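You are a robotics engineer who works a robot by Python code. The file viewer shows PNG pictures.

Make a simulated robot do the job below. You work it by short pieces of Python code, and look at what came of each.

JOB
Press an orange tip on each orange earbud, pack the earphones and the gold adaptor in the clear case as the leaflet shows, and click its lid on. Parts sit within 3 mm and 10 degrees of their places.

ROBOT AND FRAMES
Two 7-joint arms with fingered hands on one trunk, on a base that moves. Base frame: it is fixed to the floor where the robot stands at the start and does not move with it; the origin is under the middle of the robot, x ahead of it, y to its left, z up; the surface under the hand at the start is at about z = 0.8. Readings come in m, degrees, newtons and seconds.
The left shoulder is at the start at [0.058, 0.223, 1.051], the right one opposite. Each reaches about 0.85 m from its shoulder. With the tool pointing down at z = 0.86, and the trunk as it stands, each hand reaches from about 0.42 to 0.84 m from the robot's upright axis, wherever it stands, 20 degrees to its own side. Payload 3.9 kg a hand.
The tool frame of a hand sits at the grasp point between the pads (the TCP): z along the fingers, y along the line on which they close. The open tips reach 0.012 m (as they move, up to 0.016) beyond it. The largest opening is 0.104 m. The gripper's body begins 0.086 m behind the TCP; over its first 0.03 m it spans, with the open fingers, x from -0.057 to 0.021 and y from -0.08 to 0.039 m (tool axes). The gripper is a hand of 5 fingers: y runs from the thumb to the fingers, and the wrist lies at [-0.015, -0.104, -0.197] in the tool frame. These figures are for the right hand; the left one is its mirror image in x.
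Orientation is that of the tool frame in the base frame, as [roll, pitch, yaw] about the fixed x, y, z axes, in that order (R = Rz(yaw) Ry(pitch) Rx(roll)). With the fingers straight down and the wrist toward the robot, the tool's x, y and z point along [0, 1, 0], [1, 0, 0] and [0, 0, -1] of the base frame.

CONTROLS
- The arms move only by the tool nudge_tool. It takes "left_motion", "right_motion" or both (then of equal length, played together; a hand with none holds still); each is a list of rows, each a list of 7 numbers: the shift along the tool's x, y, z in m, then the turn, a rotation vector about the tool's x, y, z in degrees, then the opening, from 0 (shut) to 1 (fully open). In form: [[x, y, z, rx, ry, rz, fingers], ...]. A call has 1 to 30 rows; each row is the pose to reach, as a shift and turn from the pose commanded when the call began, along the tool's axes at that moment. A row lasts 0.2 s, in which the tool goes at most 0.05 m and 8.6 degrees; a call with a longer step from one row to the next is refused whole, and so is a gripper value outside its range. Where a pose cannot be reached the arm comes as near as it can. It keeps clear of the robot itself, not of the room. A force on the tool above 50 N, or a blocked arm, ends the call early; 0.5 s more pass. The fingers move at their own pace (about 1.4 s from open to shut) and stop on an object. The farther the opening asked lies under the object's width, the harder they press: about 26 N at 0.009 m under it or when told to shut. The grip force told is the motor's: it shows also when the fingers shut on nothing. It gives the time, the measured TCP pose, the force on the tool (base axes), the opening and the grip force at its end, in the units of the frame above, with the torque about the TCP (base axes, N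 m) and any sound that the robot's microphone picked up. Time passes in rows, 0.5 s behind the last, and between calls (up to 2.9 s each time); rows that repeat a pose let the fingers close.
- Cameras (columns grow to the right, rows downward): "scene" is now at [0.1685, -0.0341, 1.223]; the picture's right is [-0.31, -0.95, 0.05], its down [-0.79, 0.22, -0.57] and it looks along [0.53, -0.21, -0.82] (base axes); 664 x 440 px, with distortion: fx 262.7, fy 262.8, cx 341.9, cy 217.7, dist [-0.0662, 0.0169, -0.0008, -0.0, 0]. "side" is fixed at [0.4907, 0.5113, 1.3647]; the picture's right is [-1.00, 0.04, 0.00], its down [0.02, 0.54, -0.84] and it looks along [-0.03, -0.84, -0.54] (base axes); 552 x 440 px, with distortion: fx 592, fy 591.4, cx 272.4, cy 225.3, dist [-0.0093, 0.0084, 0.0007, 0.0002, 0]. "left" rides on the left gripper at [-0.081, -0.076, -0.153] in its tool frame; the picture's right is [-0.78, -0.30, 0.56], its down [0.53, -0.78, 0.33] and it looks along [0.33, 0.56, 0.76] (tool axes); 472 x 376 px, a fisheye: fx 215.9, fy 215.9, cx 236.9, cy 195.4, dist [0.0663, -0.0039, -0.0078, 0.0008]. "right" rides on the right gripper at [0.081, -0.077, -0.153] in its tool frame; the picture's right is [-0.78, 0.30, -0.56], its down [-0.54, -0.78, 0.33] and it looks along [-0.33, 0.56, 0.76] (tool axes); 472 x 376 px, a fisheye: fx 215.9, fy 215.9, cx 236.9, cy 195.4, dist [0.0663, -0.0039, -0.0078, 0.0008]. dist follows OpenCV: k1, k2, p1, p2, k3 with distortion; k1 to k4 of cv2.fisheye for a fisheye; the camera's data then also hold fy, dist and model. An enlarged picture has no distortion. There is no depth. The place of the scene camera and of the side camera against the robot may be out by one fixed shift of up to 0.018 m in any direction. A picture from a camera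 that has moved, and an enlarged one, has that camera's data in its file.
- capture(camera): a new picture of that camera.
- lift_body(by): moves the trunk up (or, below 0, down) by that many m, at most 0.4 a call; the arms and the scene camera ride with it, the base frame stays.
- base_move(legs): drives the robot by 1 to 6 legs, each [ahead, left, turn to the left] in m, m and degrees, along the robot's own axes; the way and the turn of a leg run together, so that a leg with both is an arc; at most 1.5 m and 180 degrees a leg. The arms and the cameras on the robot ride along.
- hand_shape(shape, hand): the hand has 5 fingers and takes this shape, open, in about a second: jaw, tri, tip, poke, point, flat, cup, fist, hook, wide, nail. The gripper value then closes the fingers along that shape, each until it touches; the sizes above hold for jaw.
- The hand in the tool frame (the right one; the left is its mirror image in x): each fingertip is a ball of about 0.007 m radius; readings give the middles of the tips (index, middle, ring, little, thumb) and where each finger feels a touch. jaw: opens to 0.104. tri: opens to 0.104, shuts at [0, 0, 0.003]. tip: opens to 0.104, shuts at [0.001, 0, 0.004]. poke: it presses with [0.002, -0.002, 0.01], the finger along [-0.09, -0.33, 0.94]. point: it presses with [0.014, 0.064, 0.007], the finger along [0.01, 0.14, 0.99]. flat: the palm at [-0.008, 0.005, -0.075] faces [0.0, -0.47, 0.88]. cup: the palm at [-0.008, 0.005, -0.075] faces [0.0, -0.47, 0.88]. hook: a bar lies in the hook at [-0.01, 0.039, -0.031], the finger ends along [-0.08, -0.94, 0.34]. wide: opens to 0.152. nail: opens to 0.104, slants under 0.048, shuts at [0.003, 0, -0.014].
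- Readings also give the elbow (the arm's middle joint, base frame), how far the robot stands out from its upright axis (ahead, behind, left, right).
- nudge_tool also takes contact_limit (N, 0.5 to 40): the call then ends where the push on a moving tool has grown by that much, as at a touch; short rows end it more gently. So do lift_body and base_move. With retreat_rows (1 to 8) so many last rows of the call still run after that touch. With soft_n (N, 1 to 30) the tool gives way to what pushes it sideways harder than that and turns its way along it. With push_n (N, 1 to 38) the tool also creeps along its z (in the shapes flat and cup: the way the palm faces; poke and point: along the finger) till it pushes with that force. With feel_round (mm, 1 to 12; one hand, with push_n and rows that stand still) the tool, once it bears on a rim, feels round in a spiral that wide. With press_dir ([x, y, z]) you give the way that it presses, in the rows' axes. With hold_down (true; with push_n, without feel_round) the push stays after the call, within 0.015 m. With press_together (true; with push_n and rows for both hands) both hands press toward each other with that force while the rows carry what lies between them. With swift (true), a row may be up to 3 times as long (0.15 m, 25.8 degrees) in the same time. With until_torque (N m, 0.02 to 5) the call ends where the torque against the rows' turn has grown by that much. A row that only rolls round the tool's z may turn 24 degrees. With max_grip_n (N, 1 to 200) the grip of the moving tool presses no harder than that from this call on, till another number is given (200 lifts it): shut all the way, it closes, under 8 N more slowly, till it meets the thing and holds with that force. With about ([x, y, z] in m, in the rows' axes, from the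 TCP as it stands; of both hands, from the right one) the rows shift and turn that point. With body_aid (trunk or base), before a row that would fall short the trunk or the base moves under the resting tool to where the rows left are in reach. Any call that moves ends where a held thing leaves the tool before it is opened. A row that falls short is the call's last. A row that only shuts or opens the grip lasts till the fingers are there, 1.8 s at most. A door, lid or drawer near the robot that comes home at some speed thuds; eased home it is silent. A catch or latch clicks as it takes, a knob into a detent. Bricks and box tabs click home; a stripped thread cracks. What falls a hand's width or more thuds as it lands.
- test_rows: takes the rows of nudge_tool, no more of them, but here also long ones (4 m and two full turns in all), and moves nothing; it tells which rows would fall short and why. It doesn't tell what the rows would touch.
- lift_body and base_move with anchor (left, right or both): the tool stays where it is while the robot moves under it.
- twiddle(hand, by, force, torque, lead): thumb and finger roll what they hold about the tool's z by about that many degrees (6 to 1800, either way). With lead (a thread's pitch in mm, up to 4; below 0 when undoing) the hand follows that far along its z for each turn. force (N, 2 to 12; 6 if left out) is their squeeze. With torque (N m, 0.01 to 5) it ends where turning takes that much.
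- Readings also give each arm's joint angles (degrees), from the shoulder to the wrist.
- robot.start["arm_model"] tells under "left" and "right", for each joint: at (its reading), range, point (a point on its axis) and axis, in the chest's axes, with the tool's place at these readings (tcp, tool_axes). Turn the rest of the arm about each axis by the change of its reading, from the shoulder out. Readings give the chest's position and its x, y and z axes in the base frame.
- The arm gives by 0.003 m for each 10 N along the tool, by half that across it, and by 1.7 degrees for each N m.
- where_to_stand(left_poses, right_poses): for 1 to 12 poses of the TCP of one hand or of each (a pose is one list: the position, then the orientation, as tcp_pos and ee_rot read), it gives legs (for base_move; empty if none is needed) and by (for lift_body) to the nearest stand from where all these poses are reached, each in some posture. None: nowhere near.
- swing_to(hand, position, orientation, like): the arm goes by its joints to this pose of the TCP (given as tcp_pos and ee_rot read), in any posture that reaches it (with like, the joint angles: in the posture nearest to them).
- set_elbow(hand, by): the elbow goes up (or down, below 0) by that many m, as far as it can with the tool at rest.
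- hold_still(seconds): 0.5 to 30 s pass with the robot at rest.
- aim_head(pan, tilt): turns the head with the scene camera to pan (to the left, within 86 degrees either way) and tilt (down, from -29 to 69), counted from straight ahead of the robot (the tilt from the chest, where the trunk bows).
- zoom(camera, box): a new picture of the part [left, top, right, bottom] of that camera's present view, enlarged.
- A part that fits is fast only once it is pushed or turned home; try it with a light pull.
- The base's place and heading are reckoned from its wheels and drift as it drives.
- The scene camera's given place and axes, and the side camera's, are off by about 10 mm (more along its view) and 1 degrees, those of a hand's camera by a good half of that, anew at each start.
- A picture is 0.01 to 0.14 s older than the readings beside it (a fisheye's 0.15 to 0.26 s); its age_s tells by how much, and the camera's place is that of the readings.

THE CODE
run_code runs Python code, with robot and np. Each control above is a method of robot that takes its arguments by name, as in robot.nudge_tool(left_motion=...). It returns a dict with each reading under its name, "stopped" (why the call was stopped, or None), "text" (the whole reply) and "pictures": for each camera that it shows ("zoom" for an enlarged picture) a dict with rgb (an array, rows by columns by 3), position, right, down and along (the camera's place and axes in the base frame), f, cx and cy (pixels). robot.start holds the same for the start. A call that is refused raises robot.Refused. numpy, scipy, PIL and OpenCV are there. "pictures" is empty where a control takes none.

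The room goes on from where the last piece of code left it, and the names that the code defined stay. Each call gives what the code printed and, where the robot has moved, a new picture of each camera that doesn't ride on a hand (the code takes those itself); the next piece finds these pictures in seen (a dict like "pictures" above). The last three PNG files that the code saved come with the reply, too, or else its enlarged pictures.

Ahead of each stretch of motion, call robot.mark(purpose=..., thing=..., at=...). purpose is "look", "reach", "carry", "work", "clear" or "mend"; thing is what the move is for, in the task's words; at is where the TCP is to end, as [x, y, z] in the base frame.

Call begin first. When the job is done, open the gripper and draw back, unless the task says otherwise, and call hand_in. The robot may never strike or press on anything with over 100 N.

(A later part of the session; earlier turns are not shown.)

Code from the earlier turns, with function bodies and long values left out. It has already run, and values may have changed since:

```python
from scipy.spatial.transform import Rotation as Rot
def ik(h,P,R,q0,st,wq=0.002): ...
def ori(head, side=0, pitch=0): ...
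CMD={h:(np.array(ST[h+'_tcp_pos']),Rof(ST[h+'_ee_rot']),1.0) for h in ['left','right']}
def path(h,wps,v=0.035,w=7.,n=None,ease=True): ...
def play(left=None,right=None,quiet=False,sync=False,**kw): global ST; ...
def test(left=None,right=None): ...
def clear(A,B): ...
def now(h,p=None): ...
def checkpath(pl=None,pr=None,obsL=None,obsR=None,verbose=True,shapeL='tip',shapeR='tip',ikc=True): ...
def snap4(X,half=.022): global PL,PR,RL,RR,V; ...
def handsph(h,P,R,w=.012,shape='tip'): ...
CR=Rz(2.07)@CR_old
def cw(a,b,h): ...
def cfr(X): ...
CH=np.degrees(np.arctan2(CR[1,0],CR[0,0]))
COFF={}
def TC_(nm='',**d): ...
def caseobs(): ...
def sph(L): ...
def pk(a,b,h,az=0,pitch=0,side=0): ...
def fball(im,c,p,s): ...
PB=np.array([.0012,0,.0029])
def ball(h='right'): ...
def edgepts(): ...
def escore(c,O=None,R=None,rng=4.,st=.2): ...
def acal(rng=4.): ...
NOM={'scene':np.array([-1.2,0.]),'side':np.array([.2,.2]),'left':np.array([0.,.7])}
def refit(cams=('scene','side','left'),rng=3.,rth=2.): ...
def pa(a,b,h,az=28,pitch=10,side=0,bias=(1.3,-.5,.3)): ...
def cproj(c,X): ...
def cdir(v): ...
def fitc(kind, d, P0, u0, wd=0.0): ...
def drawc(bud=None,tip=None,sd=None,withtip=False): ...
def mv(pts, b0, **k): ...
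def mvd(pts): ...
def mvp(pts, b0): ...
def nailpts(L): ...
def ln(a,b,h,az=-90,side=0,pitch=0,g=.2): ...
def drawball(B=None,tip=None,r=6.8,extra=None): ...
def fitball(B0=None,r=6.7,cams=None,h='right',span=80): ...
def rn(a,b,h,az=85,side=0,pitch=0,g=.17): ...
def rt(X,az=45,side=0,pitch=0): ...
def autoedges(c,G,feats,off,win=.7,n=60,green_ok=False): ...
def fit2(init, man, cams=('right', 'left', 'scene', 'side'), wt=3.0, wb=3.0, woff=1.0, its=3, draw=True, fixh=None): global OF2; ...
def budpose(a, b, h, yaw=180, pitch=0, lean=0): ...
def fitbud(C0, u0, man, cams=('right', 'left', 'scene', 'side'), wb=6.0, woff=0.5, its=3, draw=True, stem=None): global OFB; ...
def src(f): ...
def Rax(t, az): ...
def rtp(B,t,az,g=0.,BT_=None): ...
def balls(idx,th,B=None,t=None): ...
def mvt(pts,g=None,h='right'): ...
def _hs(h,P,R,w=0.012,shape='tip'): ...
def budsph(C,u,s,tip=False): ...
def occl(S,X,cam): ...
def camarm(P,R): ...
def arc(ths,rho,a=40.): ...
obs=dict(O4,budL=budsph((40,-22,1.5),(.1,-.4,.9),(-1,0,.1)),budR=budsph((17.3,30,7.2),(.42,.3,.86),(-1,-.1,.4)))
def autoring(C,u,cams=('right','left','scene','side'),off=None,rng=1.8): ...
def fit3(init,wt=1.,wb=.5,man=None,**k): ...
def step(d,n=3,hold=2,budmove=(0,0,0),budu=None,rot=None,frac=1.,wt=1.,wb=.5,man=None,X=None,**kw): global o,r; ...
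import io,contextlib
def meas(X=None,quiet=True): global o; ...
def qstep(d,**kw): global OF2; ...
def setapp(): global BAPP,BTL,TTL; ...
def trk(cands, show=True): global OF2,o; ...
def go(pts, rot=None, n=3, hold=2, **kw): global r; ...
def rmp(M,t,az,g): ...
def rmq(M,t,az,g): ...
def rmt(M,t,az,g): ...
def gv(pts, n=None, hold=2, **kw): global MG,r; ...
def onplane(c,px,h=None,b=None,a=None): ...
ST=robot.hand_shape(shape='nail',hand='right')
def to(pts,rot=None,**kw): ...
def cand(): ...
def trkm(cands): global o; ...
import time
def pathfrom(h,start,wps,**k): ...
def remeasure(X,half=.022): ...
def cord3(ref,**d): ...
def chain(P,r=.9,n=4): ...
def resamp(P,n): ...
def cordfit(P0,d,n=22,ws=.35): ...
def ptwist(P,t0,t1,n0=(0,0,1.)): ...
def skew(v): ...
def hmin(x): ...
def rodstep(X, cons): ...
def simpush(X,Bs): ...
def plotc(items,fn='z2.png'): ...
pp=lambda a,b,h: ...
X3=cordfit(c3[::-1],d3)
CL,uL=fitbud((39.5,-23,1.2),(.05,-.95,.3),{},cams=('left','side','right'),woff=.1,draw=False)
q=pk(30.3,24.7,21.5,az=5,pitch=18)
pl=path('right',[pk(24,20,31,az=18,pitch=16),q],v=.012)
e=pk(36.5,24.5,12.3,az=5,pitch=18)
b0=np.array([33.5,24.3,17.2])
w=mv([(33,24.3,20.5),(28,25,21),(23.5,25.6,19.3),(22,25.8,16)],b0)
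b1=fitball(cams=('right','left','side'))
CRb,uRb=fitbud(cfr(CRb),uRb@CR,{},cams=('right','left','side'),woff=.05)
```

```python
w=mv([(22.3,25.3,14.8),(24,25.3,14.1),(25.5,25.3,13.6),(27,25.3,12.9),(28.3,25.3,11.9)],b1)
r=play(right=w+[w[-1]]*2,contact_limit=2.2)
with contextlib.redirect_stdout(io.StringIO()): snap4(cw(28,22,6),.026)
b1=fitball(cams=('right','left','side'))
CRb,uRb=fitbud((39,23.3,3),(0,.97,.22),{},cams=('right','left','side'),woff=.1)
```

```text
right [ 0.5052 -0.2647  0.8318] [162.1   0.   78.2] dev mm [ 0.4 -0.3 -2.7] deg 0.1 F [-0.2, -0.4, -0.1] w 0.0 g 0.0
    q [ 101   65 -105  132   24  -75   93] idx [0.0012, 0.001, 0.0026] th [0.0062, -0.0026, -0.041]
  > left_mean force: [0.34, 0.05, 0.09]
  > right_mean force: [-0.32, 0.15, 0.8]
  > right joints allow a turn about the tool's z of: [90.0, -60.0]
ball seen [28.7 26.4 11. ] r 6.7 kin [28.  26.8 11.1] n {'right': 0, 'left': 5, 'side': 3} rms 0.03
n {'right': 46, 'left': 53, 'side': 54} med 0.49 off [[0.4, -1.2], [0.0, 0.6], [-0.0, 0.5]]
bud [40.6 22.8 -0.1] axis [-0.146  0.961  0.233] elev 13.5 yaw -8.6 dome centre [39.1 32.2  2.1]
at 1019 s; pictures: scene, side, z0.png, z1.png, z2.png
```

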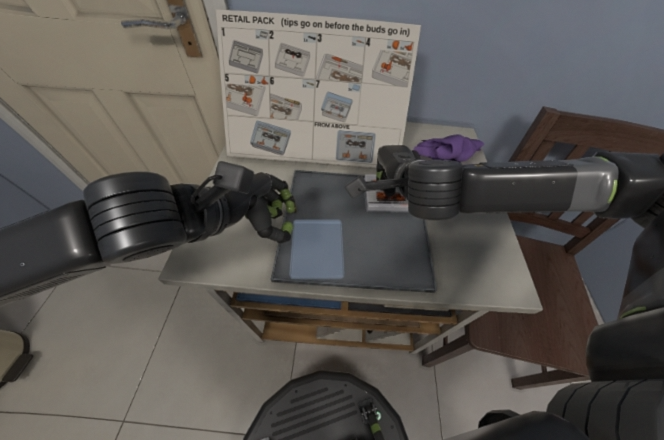

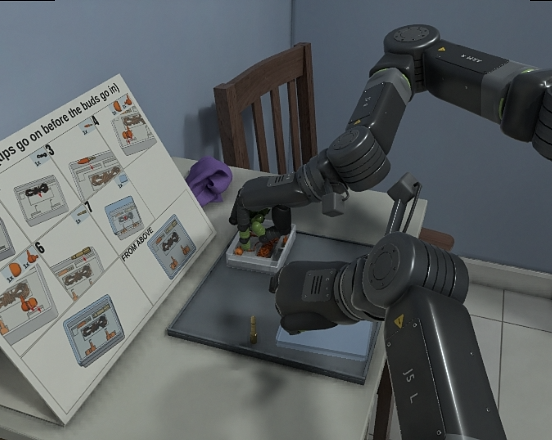

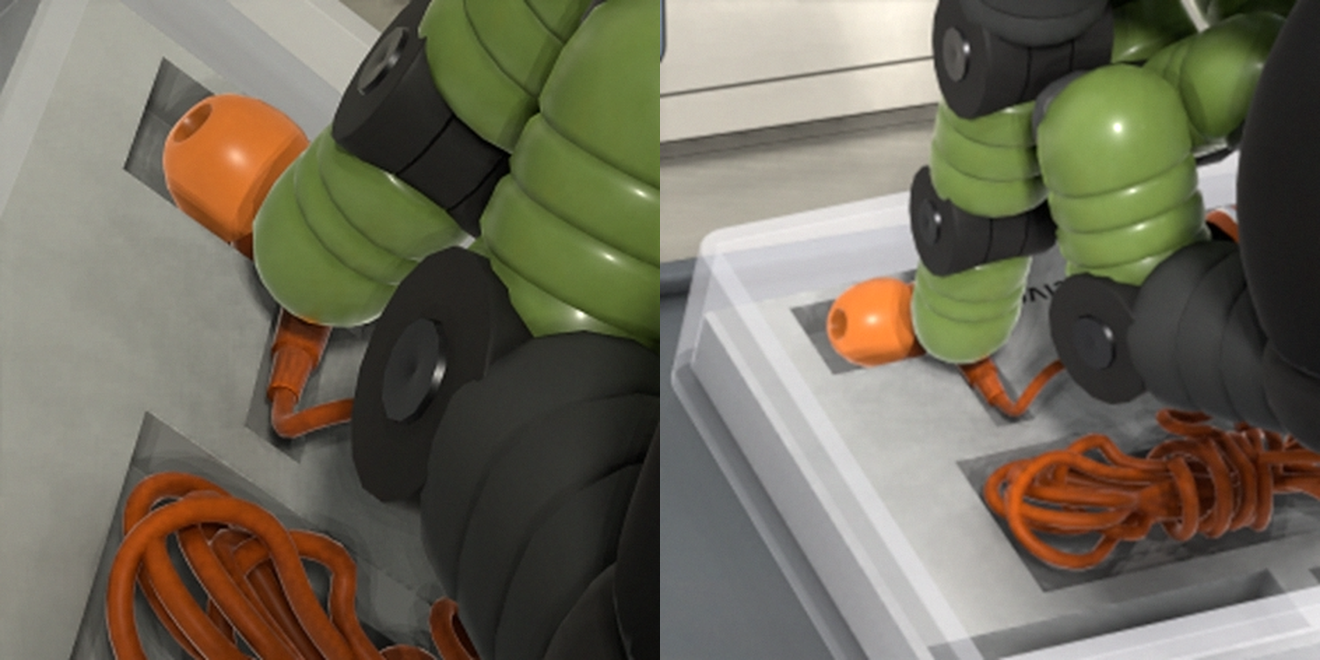

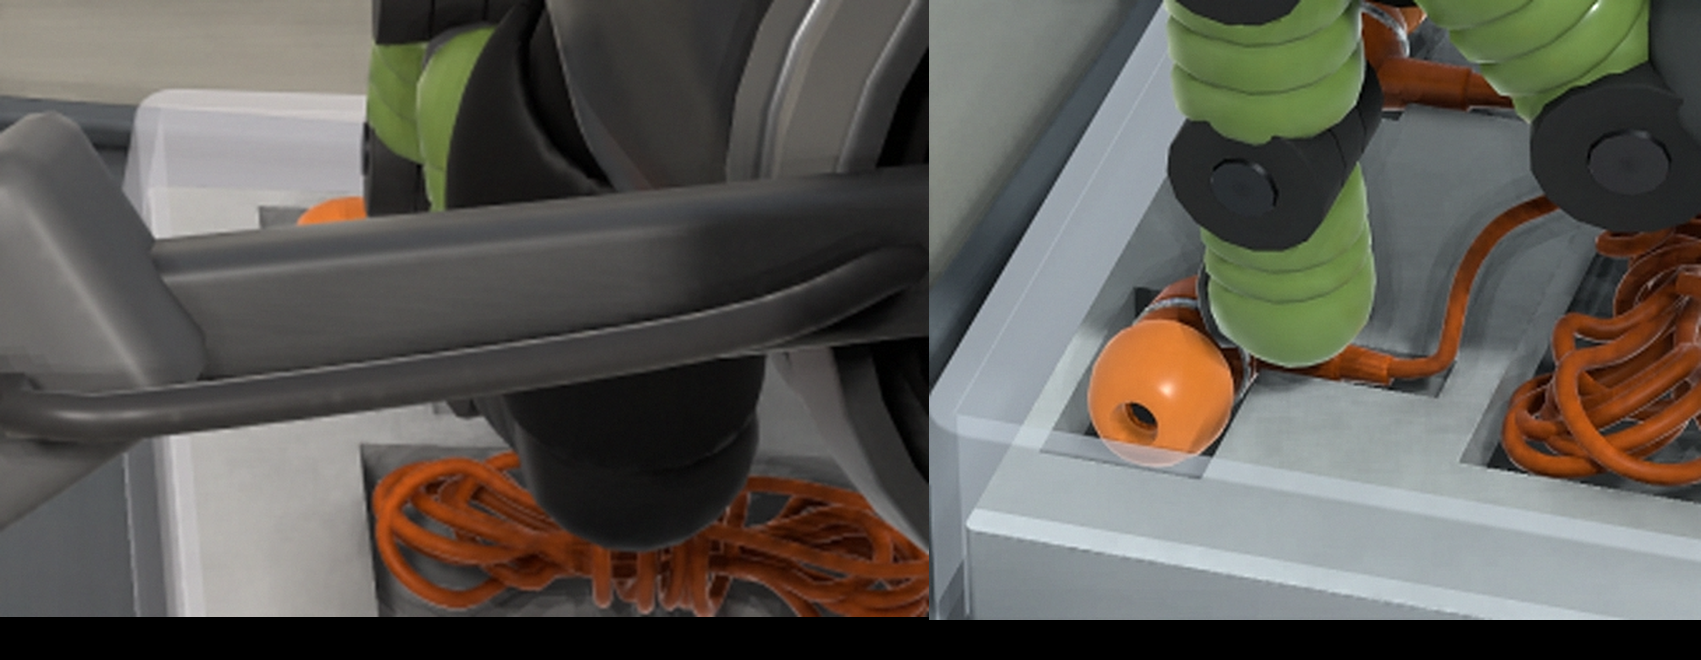

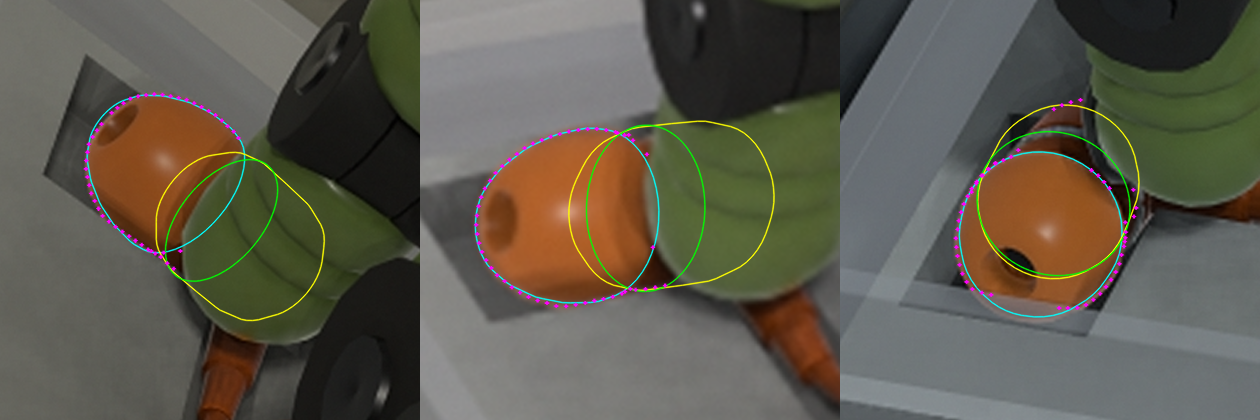

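```python
w=mvd([(-1,0,2.5),(-2,0,8)])
q=pk(14,9,36,az=40,pitch=14)
pl=w+pathfrom('right',w[-1],[q],v=.012)
robot.mark(purpose="mend",thing="right earbud's cord",at=q[0].round(4).tolist())
r=play(right=pl+[pl[-1]]*2)
remeasure(cw(16,9,4),.036)
CRb,uRb=fitbud((40,23,1),(-.05,.97,.22),{},woff=.1)
```

```text
right [ 0.4896 -0.2768  0.8577] [165.7   0.  112.9] dev mm [ 1.   0.3 -1.3] deg 0.3 F [-0.6, 0.2, 0.2] w 0.0 g 0.0
    q [ 108   81 -105  126   60  -38   36] idx [0.0012, 0.001, 0.0026] th [0.0062, -0.0026, -0.041]
  > left_mean force: [-0.03, 0.04, 0.08]
  > right_mean force: [-0.29, 0.21, -0.09]
  > right joints allow a turn about the tool's z of: [130.0, -200.0]
case moved [ 0.17  0.07 -0.33] score 252 CH -17.4
offsets right [ 0.2 -1. ] (70) | left [0.2 0.6] (71) | scene [-0.8  0.2] (89) | side [0.2 0.2] (89)
n {'right': 58, 'left': 54, 'scene': 58, 'side': 46} med 0.65 off [[-0.1, -1.4], [0.2, 0.6], [-0.8, 0.2], [1.1, 0.2]]
bud [40.7 21.9 -0.5] axis [-0.113  0.987  0.114] elev 6.6 yaw -6.5 dome centre [39.7 31.5  0.6]
at 1021 s; pictures: scene, side, z0.png, z1.png, z2.png
```

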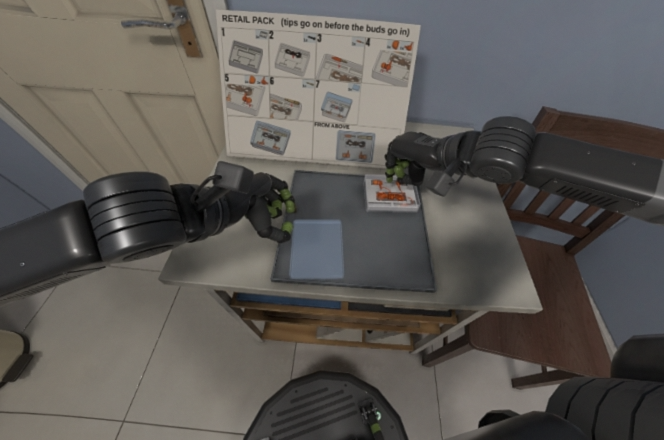

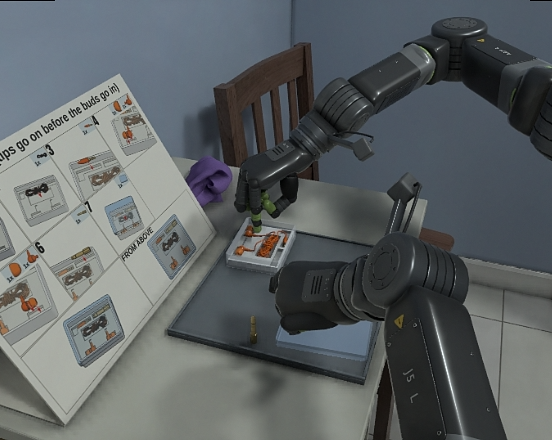

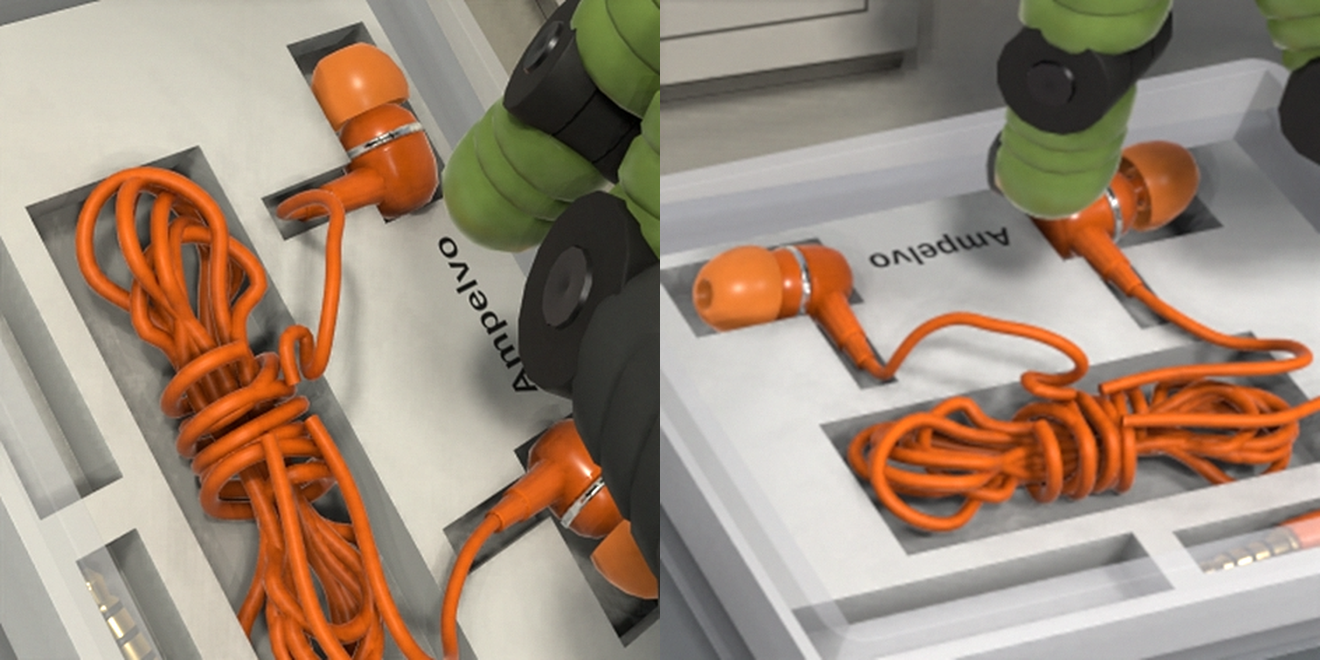

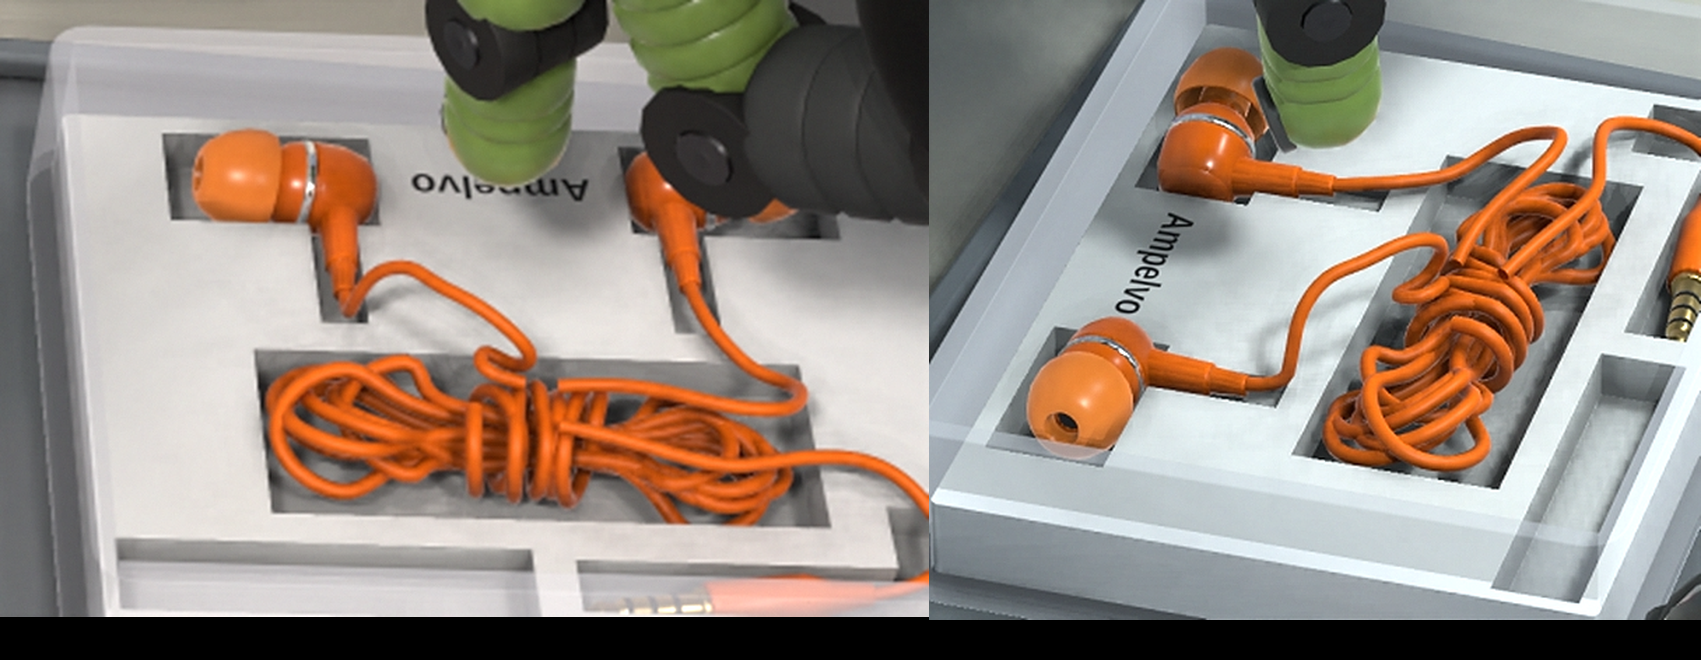

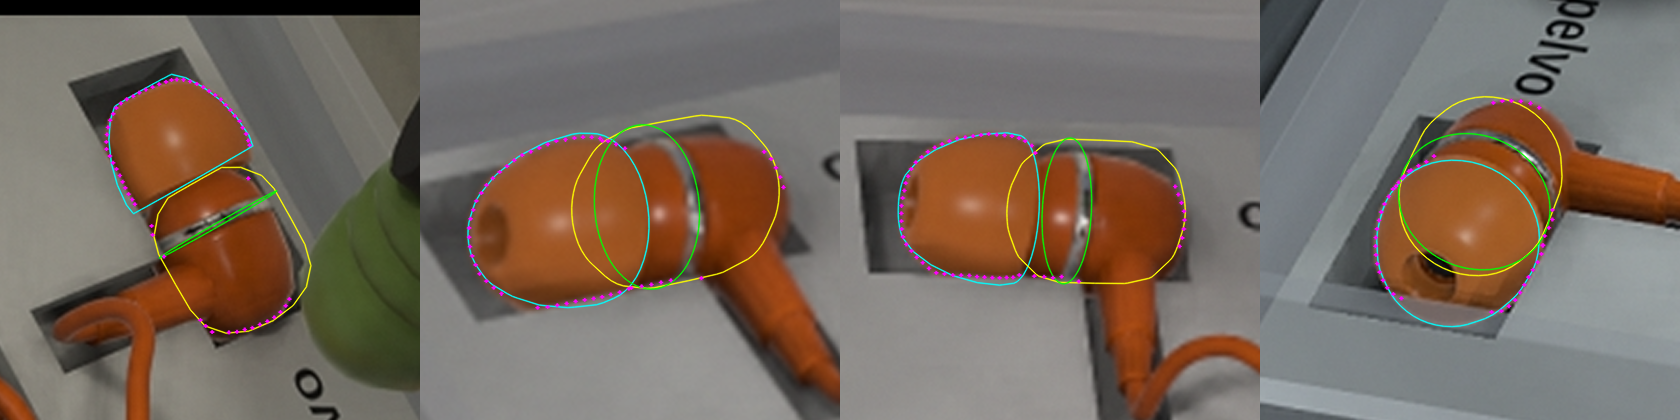

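```python
rootL=TC_('L root (centred: 3.2,-3)',right=(311,421),left=(1104,388),scene=(560,386),side=(1456,266))
rootP=TC_('plug root',right=(269,438),left=(1125,421),scene=(561,427),side=(1502,273))
d4=dict(scene=[(344,290),(346,305),(350,314),(358,303),(368,283),(383,271),(402,267),(425,274),(450,289),(480,307),(505,325),(524,345),(530,357),(520,365),(503,358),(490,352),(481,360),(488,373),(506,380),(525,384)],
 left=[(866,358),(878,371),(886,375),(897,360),(910,342),(932,326),(960,319),(990,324),(1025,331),(1055,339),(1075,352),(1081,367),(1072,379),(1050,380),(1034,377),(1027,382),(1036,391),(1055,393),(1077,393)],
 side=[(1246,385),(1265,385),(1281,379),(1289,360),(1294,330),(1305,300),(1325,278),(1355,264),(1385,250),(1410,241),(1432,241),(1443,252),(1438,268),(1422,281),(1405,288),(1398,294),(1408,299),(1428,294),(1448,282)],
 right=[(300,212),(287,215),(282,210),(293,201),(312,196),(330,201),(337,220),(334,255),(331,295),(327,330),(321,358),(313,374),(306,366),(306,347),(301,331),(291,338),(287,360),(293,385)])
c4=cord3('left',**d4)
X4=cordfit(c4[::-1],d4);print(X4.round(1),'PT',ptwist(resamp(X4,80),(0,1,0),(1,0,0)))
with contextlib.redirect_stdout(io.StringIO()): snap4(cw(33,25,2),.02)
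CRb,uRb=fitbud((39.3,22.7,.3),(0,1,.05),{},woff=.05)
```

```text
L root (centred: 3.2,-3) [ 2.1 -1.2  6.6] [-0.   0.1 -0.1  0.1  0.  -0.  -0.  -0.2]
plug root [-3.9 -0.6  6.7] [-0.1  0.1 -0.2 -0.1  0.1 -0.2  0.2  0.1]
(866, 358) [21.  21.7  1.4] 0.37
(878, 371) [18.8 21.   0.8] 0.11
(886, 375) [16.8 21.1  1.8] 0.35
(897, 360) [16.7 20.3  4.4] 0.27
(910, 342) [15.5 20.4  8.6] 0.16
(932, 326) [14.5 18.8 11.8] 0.20
(960, 319) [13.  16.1 13.6] 0.15
(990, 324) [10.3 13.6 14.4] 0.21
(1025, 331) [ 7.  10.8 15.4] 0.16
(1055, 339) [ 4.3  8.  15.6] 0.05
(1075, 352) [ 3.   5.2 13.8] 0.07
(1081, 367) [ 2.8  3.4 11. ] 0.19
(1072, 379) [2.8 3.9 9. ] 0.20
(1050, 380) [7.  3.2 5. ] 0.10
(1034, 377) [7.  6.  6.2] 0.13
(1027, 382) [6.1 7.7 6.6] 0.28
(1036, 391) [4.7 6.9 6. ] 0.35
(1055, 393) [3.  5.4 6.8] 0.12
(1077, 393) [1.9 3.  7.2] 0.22
[[ 1.9  3.   7.2]
 [ 2.9  5.7  7. ]
 [ 4.6  7.5  6.7]
 [ 6.6  7.3  6.8]
 [ 6.6  5.5  6.4]
 [ 5.1  3.9  6.7]
 [ 3.5  3.2  8.4]
 [ 2.7  3.1 10.7]
 [ 2.7  4.3 12.9]
 [ 3.3  6.2 14.7]
 [ 4.6  8.4 15.7]
 [ 6.4 10.6 15.8]
 [ 8.5 12.6 15.3]
 [10.7 14.4 14.7]
 [12.7 16.  13.9]
 [14.3 17.8 12.7]
 [15.2 19.5 10.7]
 [15.5 20.6  8.2]
 [15.7 21.1  5.4]
 [16.5 21.   2.7]
 [18.5 20.8  0.9]
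 [21.4 21.   0.6]] PT 156.1602949985979
n {'right': 70, 'left': 63, 'scene': 68, 'side': 64} med 0.46 off [[0.2, -1.0], [-0.1, 0.6], [-0.8, 0.0], [0.2, 0.2]]
bud [38.4 22.2 -0.2] axis [0.03  0.988 0.153] elev 8.8 yaw 1.8 dome centre [38.7 31.7  1.2]
at 1021 s; pictures: z0.png, z1.png, z2.png
```

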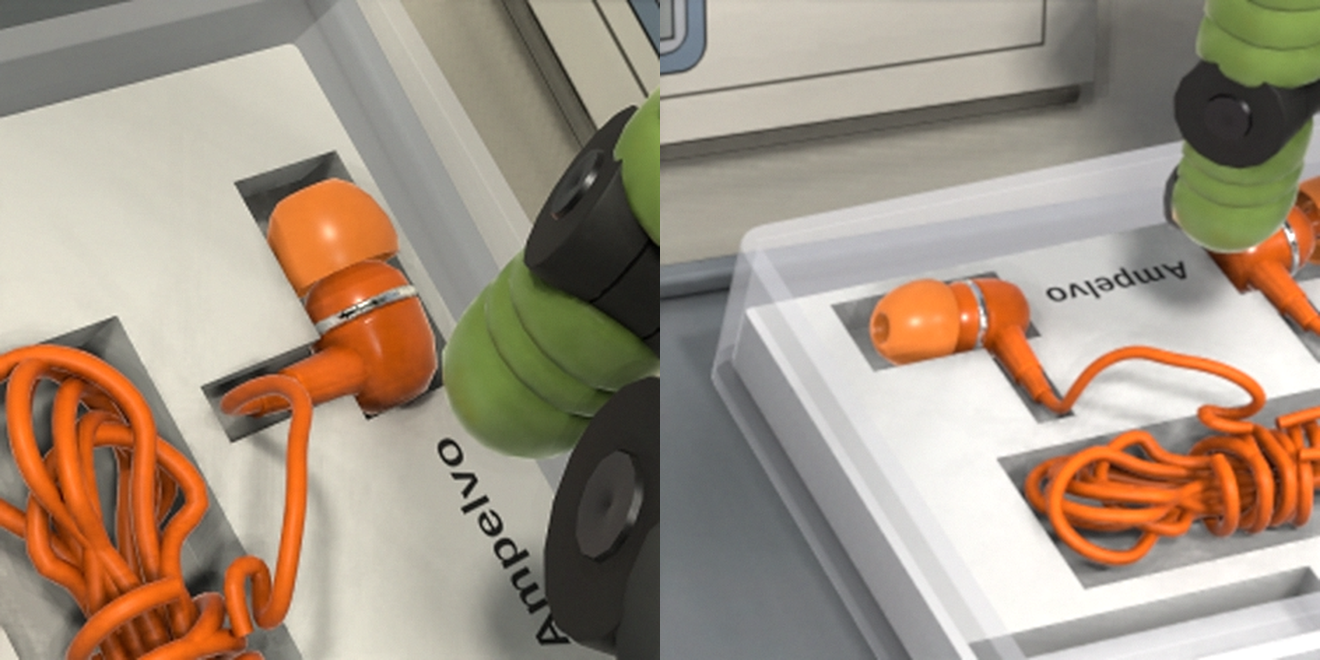

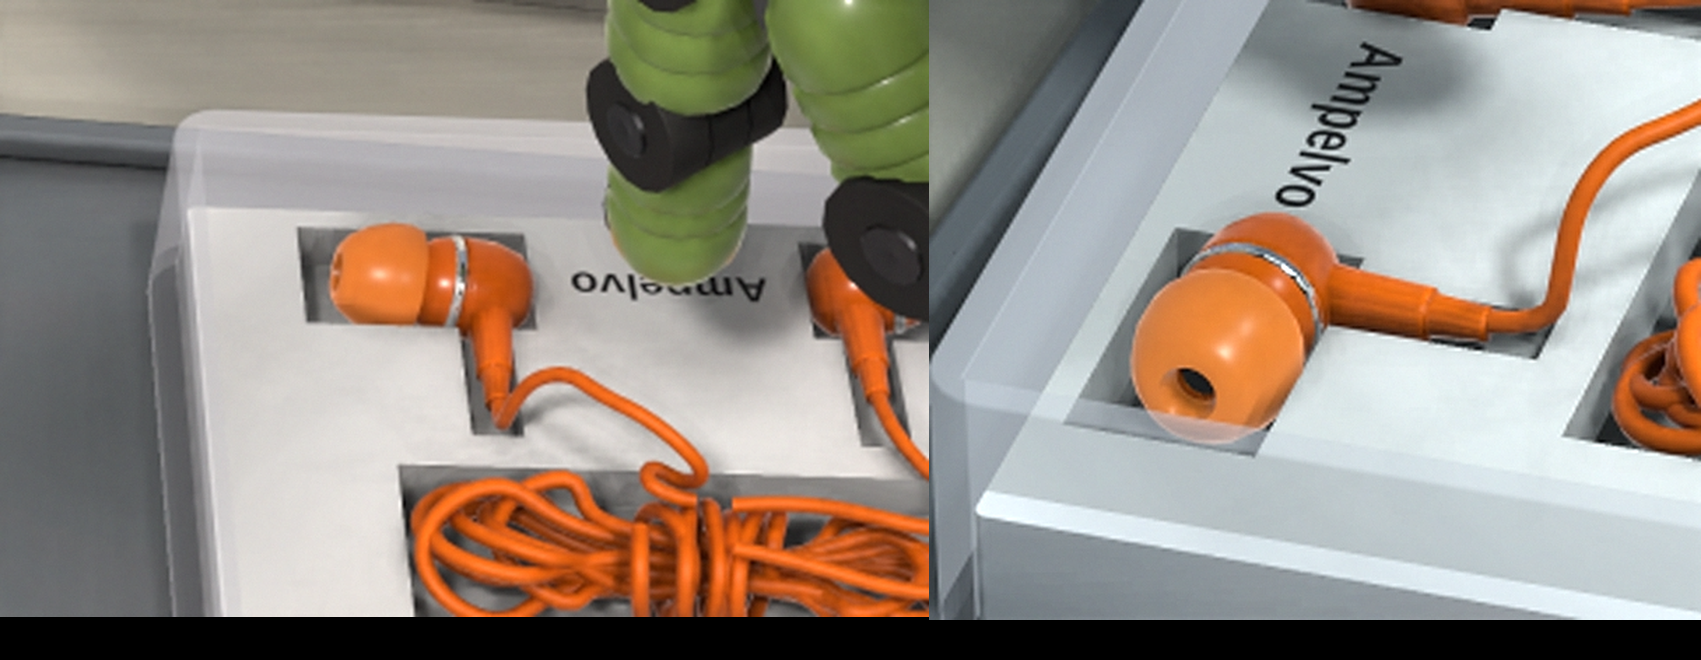

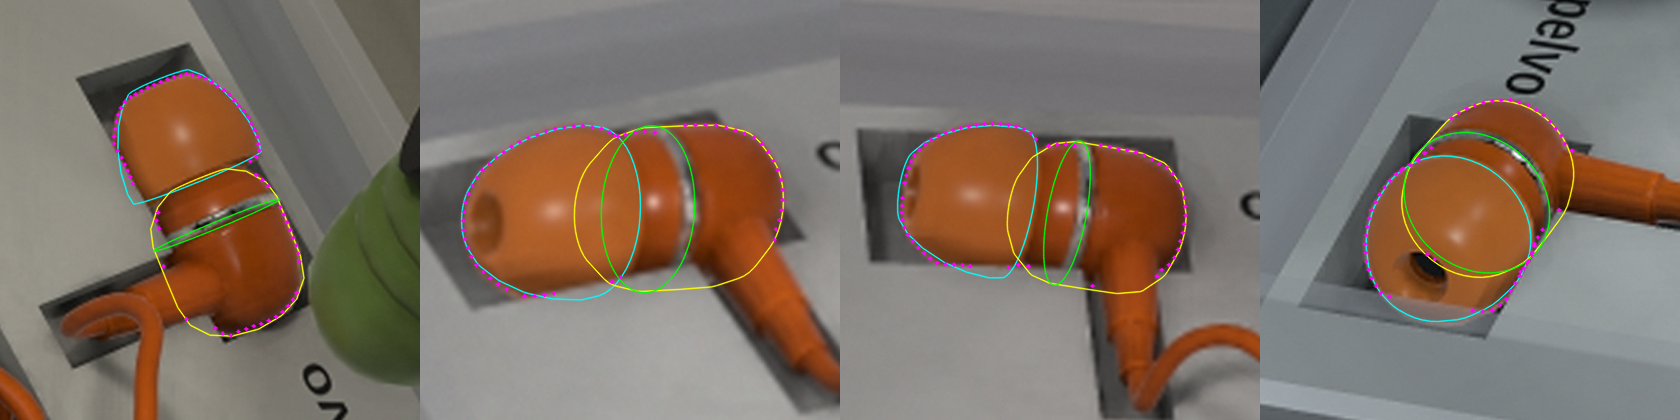

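```python
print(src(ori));print(PB,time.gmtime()[3:5])
PBL=PB*np.array([-1,1,1])
def pkl(a,b,h,az=0,pitch=0,side=0):
    R=ori(CH+az,side,pitch);return (cw(a,b,h)-R@PBL,R,1.)
qL=np.array(ST['left_joint angles']);qR=np.array(ST['right_joint angles'])
SR=[handsph('right',*pk(*p,az=40,pitch=14)[:2],0,'poke') for p in ((14,3,19),(3,14,17))]
res=[]
for az in (-75,-60,-45,-30,-15,0):
    for pi in (10,20,30):
        for sd in (-30,-20,-10,0,10,20,30):
            P,R,_=pkl(39,25,13.3,az,pi,sd);S=handsph('left',P,R,0,'poke');c=min(clear(S,s)[0] for s in SR)
            if c<3: continue
            cc=clear(S[1:],obs['case'])[0];cl=clear(S,obs['leaf'])[0]
            if cc<1.5 or cl<10: continue
            q,e1,e2,m=ik('left',P,R,qL,ST)
            res.append((round(min(c,20)+min(m,15)-e1*5,1),az,pi,sd,c,cc,cl,round(e1,1),round(m,1),q.round().astype(int).tolist()))
for x in sorted(res,reverse=True)[:14]: print(x)
```

```text
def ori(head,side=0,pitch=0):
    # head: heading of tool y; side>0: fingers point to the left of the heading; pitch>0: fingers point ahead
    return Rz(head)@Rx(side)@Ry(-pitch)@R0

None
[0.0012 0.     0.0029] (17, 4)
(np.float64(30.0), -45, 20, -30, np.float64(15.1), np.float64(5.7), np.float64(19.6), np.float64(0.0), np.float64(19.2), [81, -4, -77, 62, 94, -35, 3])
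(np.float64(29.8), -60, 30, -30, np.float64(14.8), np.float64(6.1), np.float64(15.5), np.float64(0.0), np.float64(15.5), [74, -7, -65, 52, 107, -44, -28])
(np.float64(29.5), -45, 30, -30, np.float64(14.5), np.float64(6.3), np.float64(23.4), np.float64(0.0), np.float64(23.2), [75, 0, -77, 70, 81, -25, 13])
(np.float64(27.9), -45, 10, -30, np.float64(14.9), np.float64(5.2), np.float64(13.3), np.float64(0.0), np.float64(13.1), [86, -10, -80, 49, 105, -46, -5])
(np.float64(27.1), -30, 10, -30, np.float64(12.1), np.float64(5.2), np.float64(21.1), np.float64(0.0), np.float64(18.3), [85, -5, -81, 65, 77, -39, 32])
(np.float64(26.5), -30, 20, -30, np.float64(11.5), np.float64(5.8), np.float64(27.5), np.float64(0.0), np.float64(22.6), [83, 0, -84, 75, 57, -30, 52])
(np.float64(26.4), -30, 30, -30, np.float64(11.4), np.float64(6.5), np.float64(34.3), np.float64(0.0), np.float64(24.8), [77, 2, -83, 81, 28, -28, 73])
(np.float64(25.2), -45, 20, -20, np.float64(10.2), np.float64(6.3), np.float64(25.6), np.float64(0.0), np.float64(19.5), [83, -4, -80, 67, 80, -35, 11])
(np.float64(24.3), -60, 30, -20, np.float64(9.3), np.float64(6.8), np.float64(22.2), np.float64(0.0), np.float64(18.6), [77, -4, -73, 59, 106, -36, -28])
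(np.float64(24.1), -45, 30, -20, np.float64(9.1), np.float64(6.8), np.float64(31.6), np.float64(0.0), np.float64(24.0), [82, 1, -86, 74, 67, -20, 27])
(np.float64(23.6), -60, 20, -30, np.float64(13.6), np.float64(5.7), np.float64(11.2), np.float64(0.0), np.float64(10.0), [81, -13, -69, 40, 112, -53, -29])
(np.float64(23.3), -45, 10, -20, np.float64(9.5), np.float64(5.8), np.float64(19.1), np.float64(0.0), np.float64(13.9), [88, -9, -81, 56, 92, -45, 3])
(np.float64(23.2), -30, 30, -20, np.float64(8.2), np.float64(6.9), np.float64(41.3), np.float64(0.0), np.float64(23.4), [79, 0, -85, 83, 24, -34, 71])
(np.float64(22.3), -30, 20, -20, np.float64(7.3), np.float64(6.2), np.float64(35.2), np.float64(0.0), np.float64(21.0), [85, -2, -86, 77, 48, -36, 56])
at 1021 s; pictures: none, as the robot has not moved
```

```python
XE=X4[-1].copy()
C_={'A':[(12,4.5,21),(10.4,5.7,20),(7,9.7,19.3),(3.5,13.6,17),(2.5,14.5,16)],'B':[(15,7,19),(12.5,9,18.5),(8.5,12,18.2),(4.5,15,17),(3,16,16)],'C':[(18,10,18),(14,12,17.5),(9,14,17.5),(4,15,17),(2,15,16)],'D':[(11,1,19),(9.5,5,18.5),(7,10,18.2),(4.5,15,17),(3,17,16)]}
it=[]
for k,Bs in C_.items():
    X,a=simpush(X4,Bs);print(k,'carried normal %.0f'%(a-360),'top %.1f'%X[:,2].max());it.append((k,[(X4,(0,200,200)),(X,(255,0,0)),(Bs,(0,160,0))]))
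plotc(it)
LA=dict(az=-38,pitch=22,side=-30)
obs['arch']=chain(X4);obs['budR']=budsph(cfr(CRb),uRb@CR,(-1,0,0),True)
P0=CMD['left'];pre=pkl(38,29,30,**LA);mid=pkl(-10,105,62,az=-18,pitch=10,side=-32)
keep=CMD['left'];CMD['left']=(P0[0],P0[1],1.)
pl=path('left',[mid,pkl(33,45,46,**LA),pre],v=.03)
checkpath(pl=pl,obsL=obs,shapeL='poke',shapeR='poke');CMD['left']=keep
print(cfr(P0[0]),Rot.from_matrix(P0[1]).as_euler('xyz',degrees=True),Rot.from_matrix(pre[1]).as_euler('xyz',degrees=True))
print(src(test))
```

```text
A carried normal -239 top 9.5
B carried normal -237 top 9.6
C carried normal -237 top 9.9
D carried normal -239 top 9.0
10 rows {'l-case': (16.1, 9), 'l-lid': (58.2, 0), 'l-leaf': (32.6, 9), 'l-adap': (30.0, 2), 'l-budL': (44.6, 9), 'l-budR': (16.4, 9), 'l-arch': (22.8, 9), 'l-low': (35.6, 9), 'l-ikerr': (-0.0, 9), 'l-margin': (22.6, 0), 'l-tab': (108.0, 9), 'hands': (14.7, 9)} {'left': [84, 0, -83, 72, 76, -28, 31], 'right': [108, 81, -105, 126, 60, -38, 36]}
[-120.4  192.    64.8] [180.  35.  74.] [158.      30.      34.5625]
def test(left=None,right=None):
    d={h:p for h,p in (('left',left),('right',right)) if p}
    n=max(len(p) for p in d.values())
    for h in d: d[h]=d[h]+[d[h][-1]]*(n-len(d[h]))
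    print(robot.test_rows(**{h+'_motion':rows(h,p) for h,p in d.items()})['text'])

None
at 1021 s; pictures: z2.png
```

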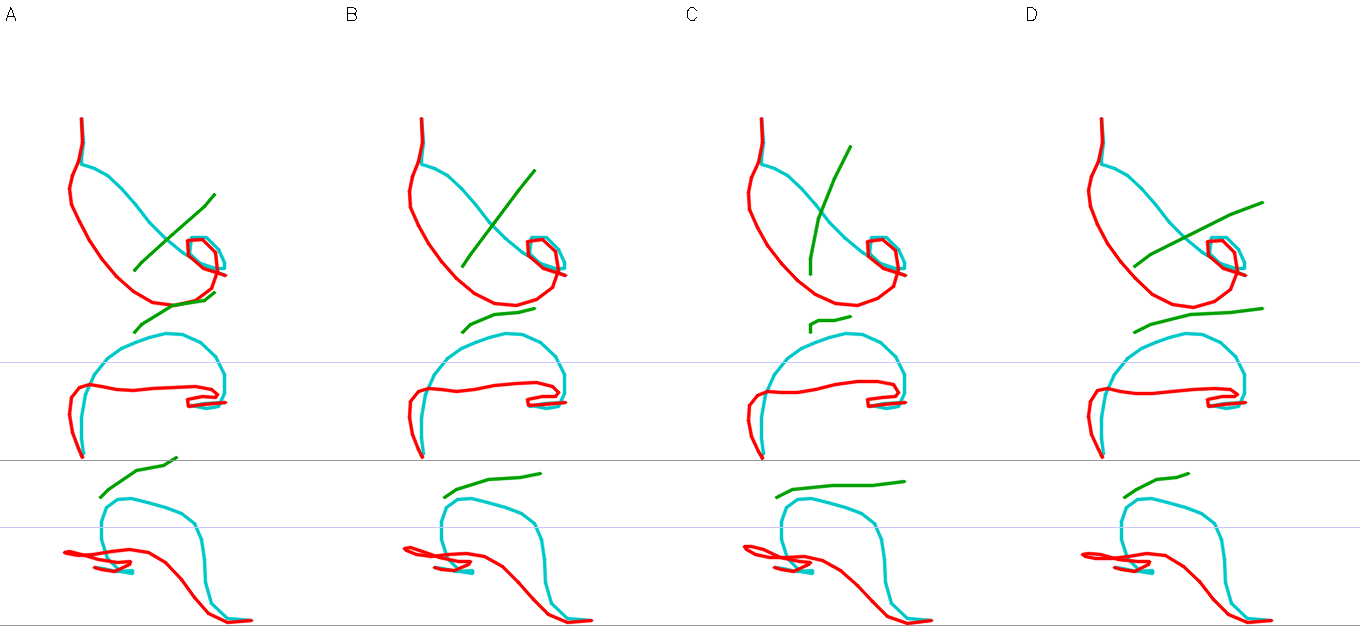

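```python
robot.mark(purpose="reach",thing="right earbud (to hold it down)",at=pre[0].round(4).tolist())
r=robot.hand_shape(shape='poke',hand='left');CMD['left']=(CMD['left'][0],CMD['left'][1],1.)
pre=pkl(38,28,24,**LA)
pl=path('left',[mid,pkl(33,45,44,**LA),pre],v=.03)
test(left=pl)
r=play(left=pl+[pl[-1]]*2,contact_limit=None) if False else play(left=pl+[pl[-1]]*2)
with contextlib.redirect_stdout(io.StringIO()): snap4(cw(15,5,0),.05)
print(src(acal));print(NOM,COFF)
```

```text
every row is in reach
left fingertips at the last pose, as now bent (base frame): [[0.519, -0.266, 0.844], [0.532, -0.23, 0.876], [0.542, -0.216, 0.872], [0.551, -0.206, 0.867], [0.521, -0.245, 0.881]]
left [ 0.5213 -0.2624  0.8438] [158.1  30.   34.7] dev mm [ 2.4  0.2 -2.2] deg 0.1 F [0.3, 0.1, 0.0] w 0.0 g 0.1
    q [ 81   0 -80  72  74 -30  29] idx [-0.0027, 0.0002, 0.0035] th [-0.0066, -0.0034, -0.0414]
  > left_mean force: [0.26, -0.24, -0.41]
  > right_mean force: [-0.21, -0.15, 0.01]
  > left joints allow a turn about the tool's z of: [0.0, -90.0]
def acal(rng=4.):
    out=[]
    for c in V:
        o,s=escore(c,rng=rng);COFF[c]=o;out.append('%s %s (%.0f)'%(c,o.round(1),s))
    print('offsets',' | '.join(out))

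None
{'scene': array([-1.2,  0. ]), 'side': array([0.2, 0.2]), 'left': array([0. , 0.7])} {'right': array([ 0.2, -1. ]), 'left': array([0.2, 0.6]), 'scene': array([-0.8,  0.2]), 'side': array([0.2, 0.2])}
at 1025 s; pictures: scene, side, z0.png, z1.png
```

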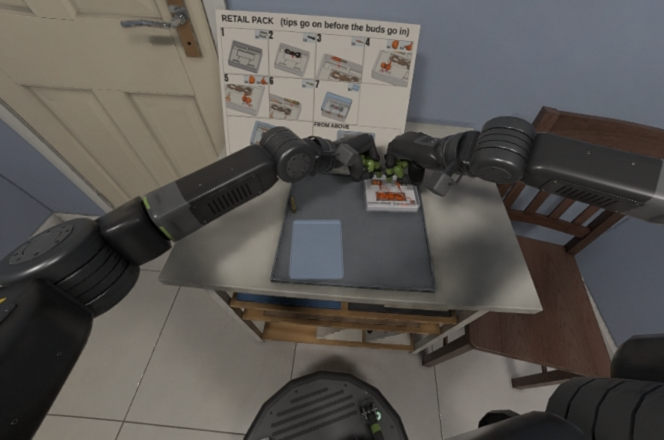

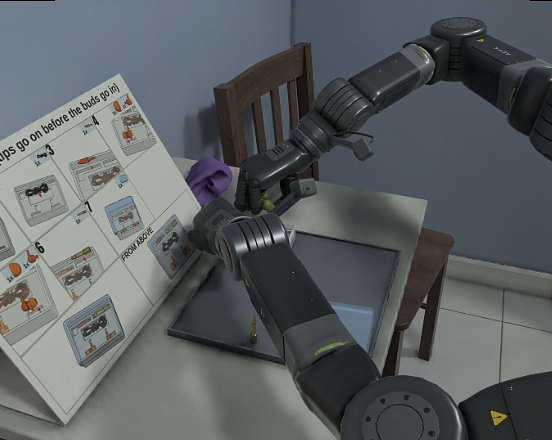

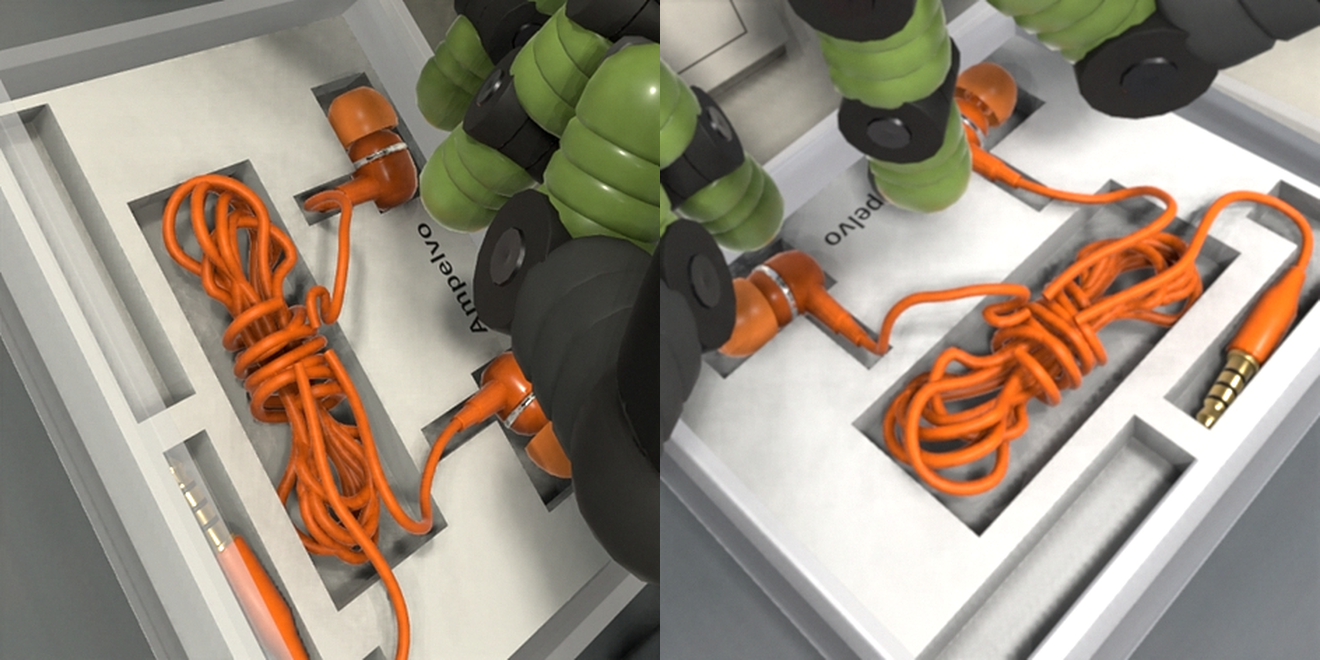

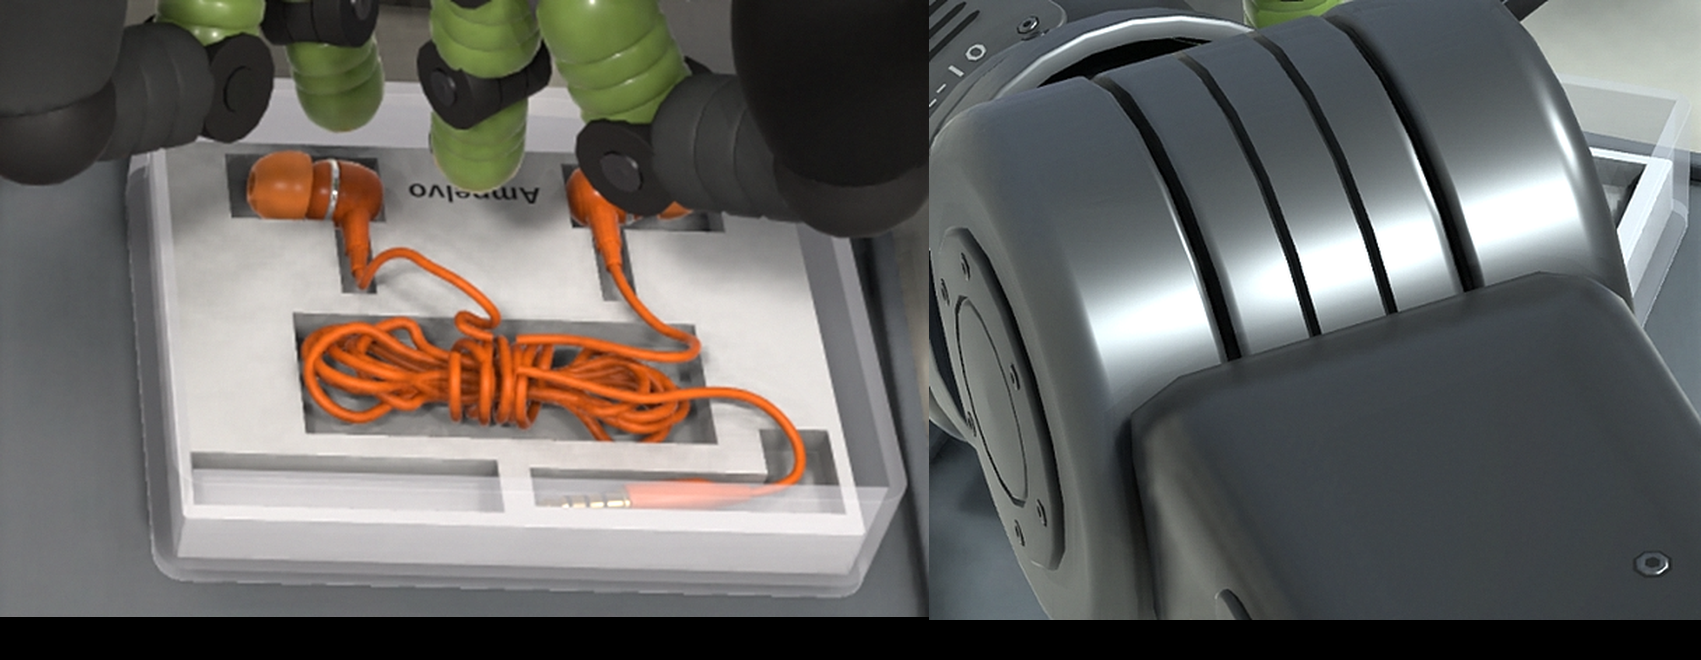

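```python
def cal3(cams=('right','left','scene'),rng=5.):
    out=[]
    for c in cams:
        o_,s=escore(c,rng=rng);COFF[c]=o_;out.append('%s %s (%.0f)'%(c,o_.round(1),s))
    print('offsets',' | '.join(out))
def ballL():
    P,R=now('left');return cfr(P+R@PBL)
C3=('right','left','scene')
cal3()
bL=fitball(ballL(),cams=C3,h='left');print('kin L',ballL())
bR=fitball(cams=C3)
```

```text
offsets right [ 0.4 -0.8] (67) | left [-0.4  0.8] (67) | scene [-0.8  0.4] (87)
ball seen [41.6 25.7 21.2] r 6.4 kin [41.5 30.8 22. ] n {'right': 13, 'left': 19, 'scene': 21} rms 0.28
kin L [40.2 29.1 23.2]
ball seen [16.1  9.3 35.4] r 6.7 kin [14.3  9.  35.3] n {'right': 14, 'left': 19, 'scene': 19} rms 0.22
at 1025 s; pictures: none, as the robot has not moved
```

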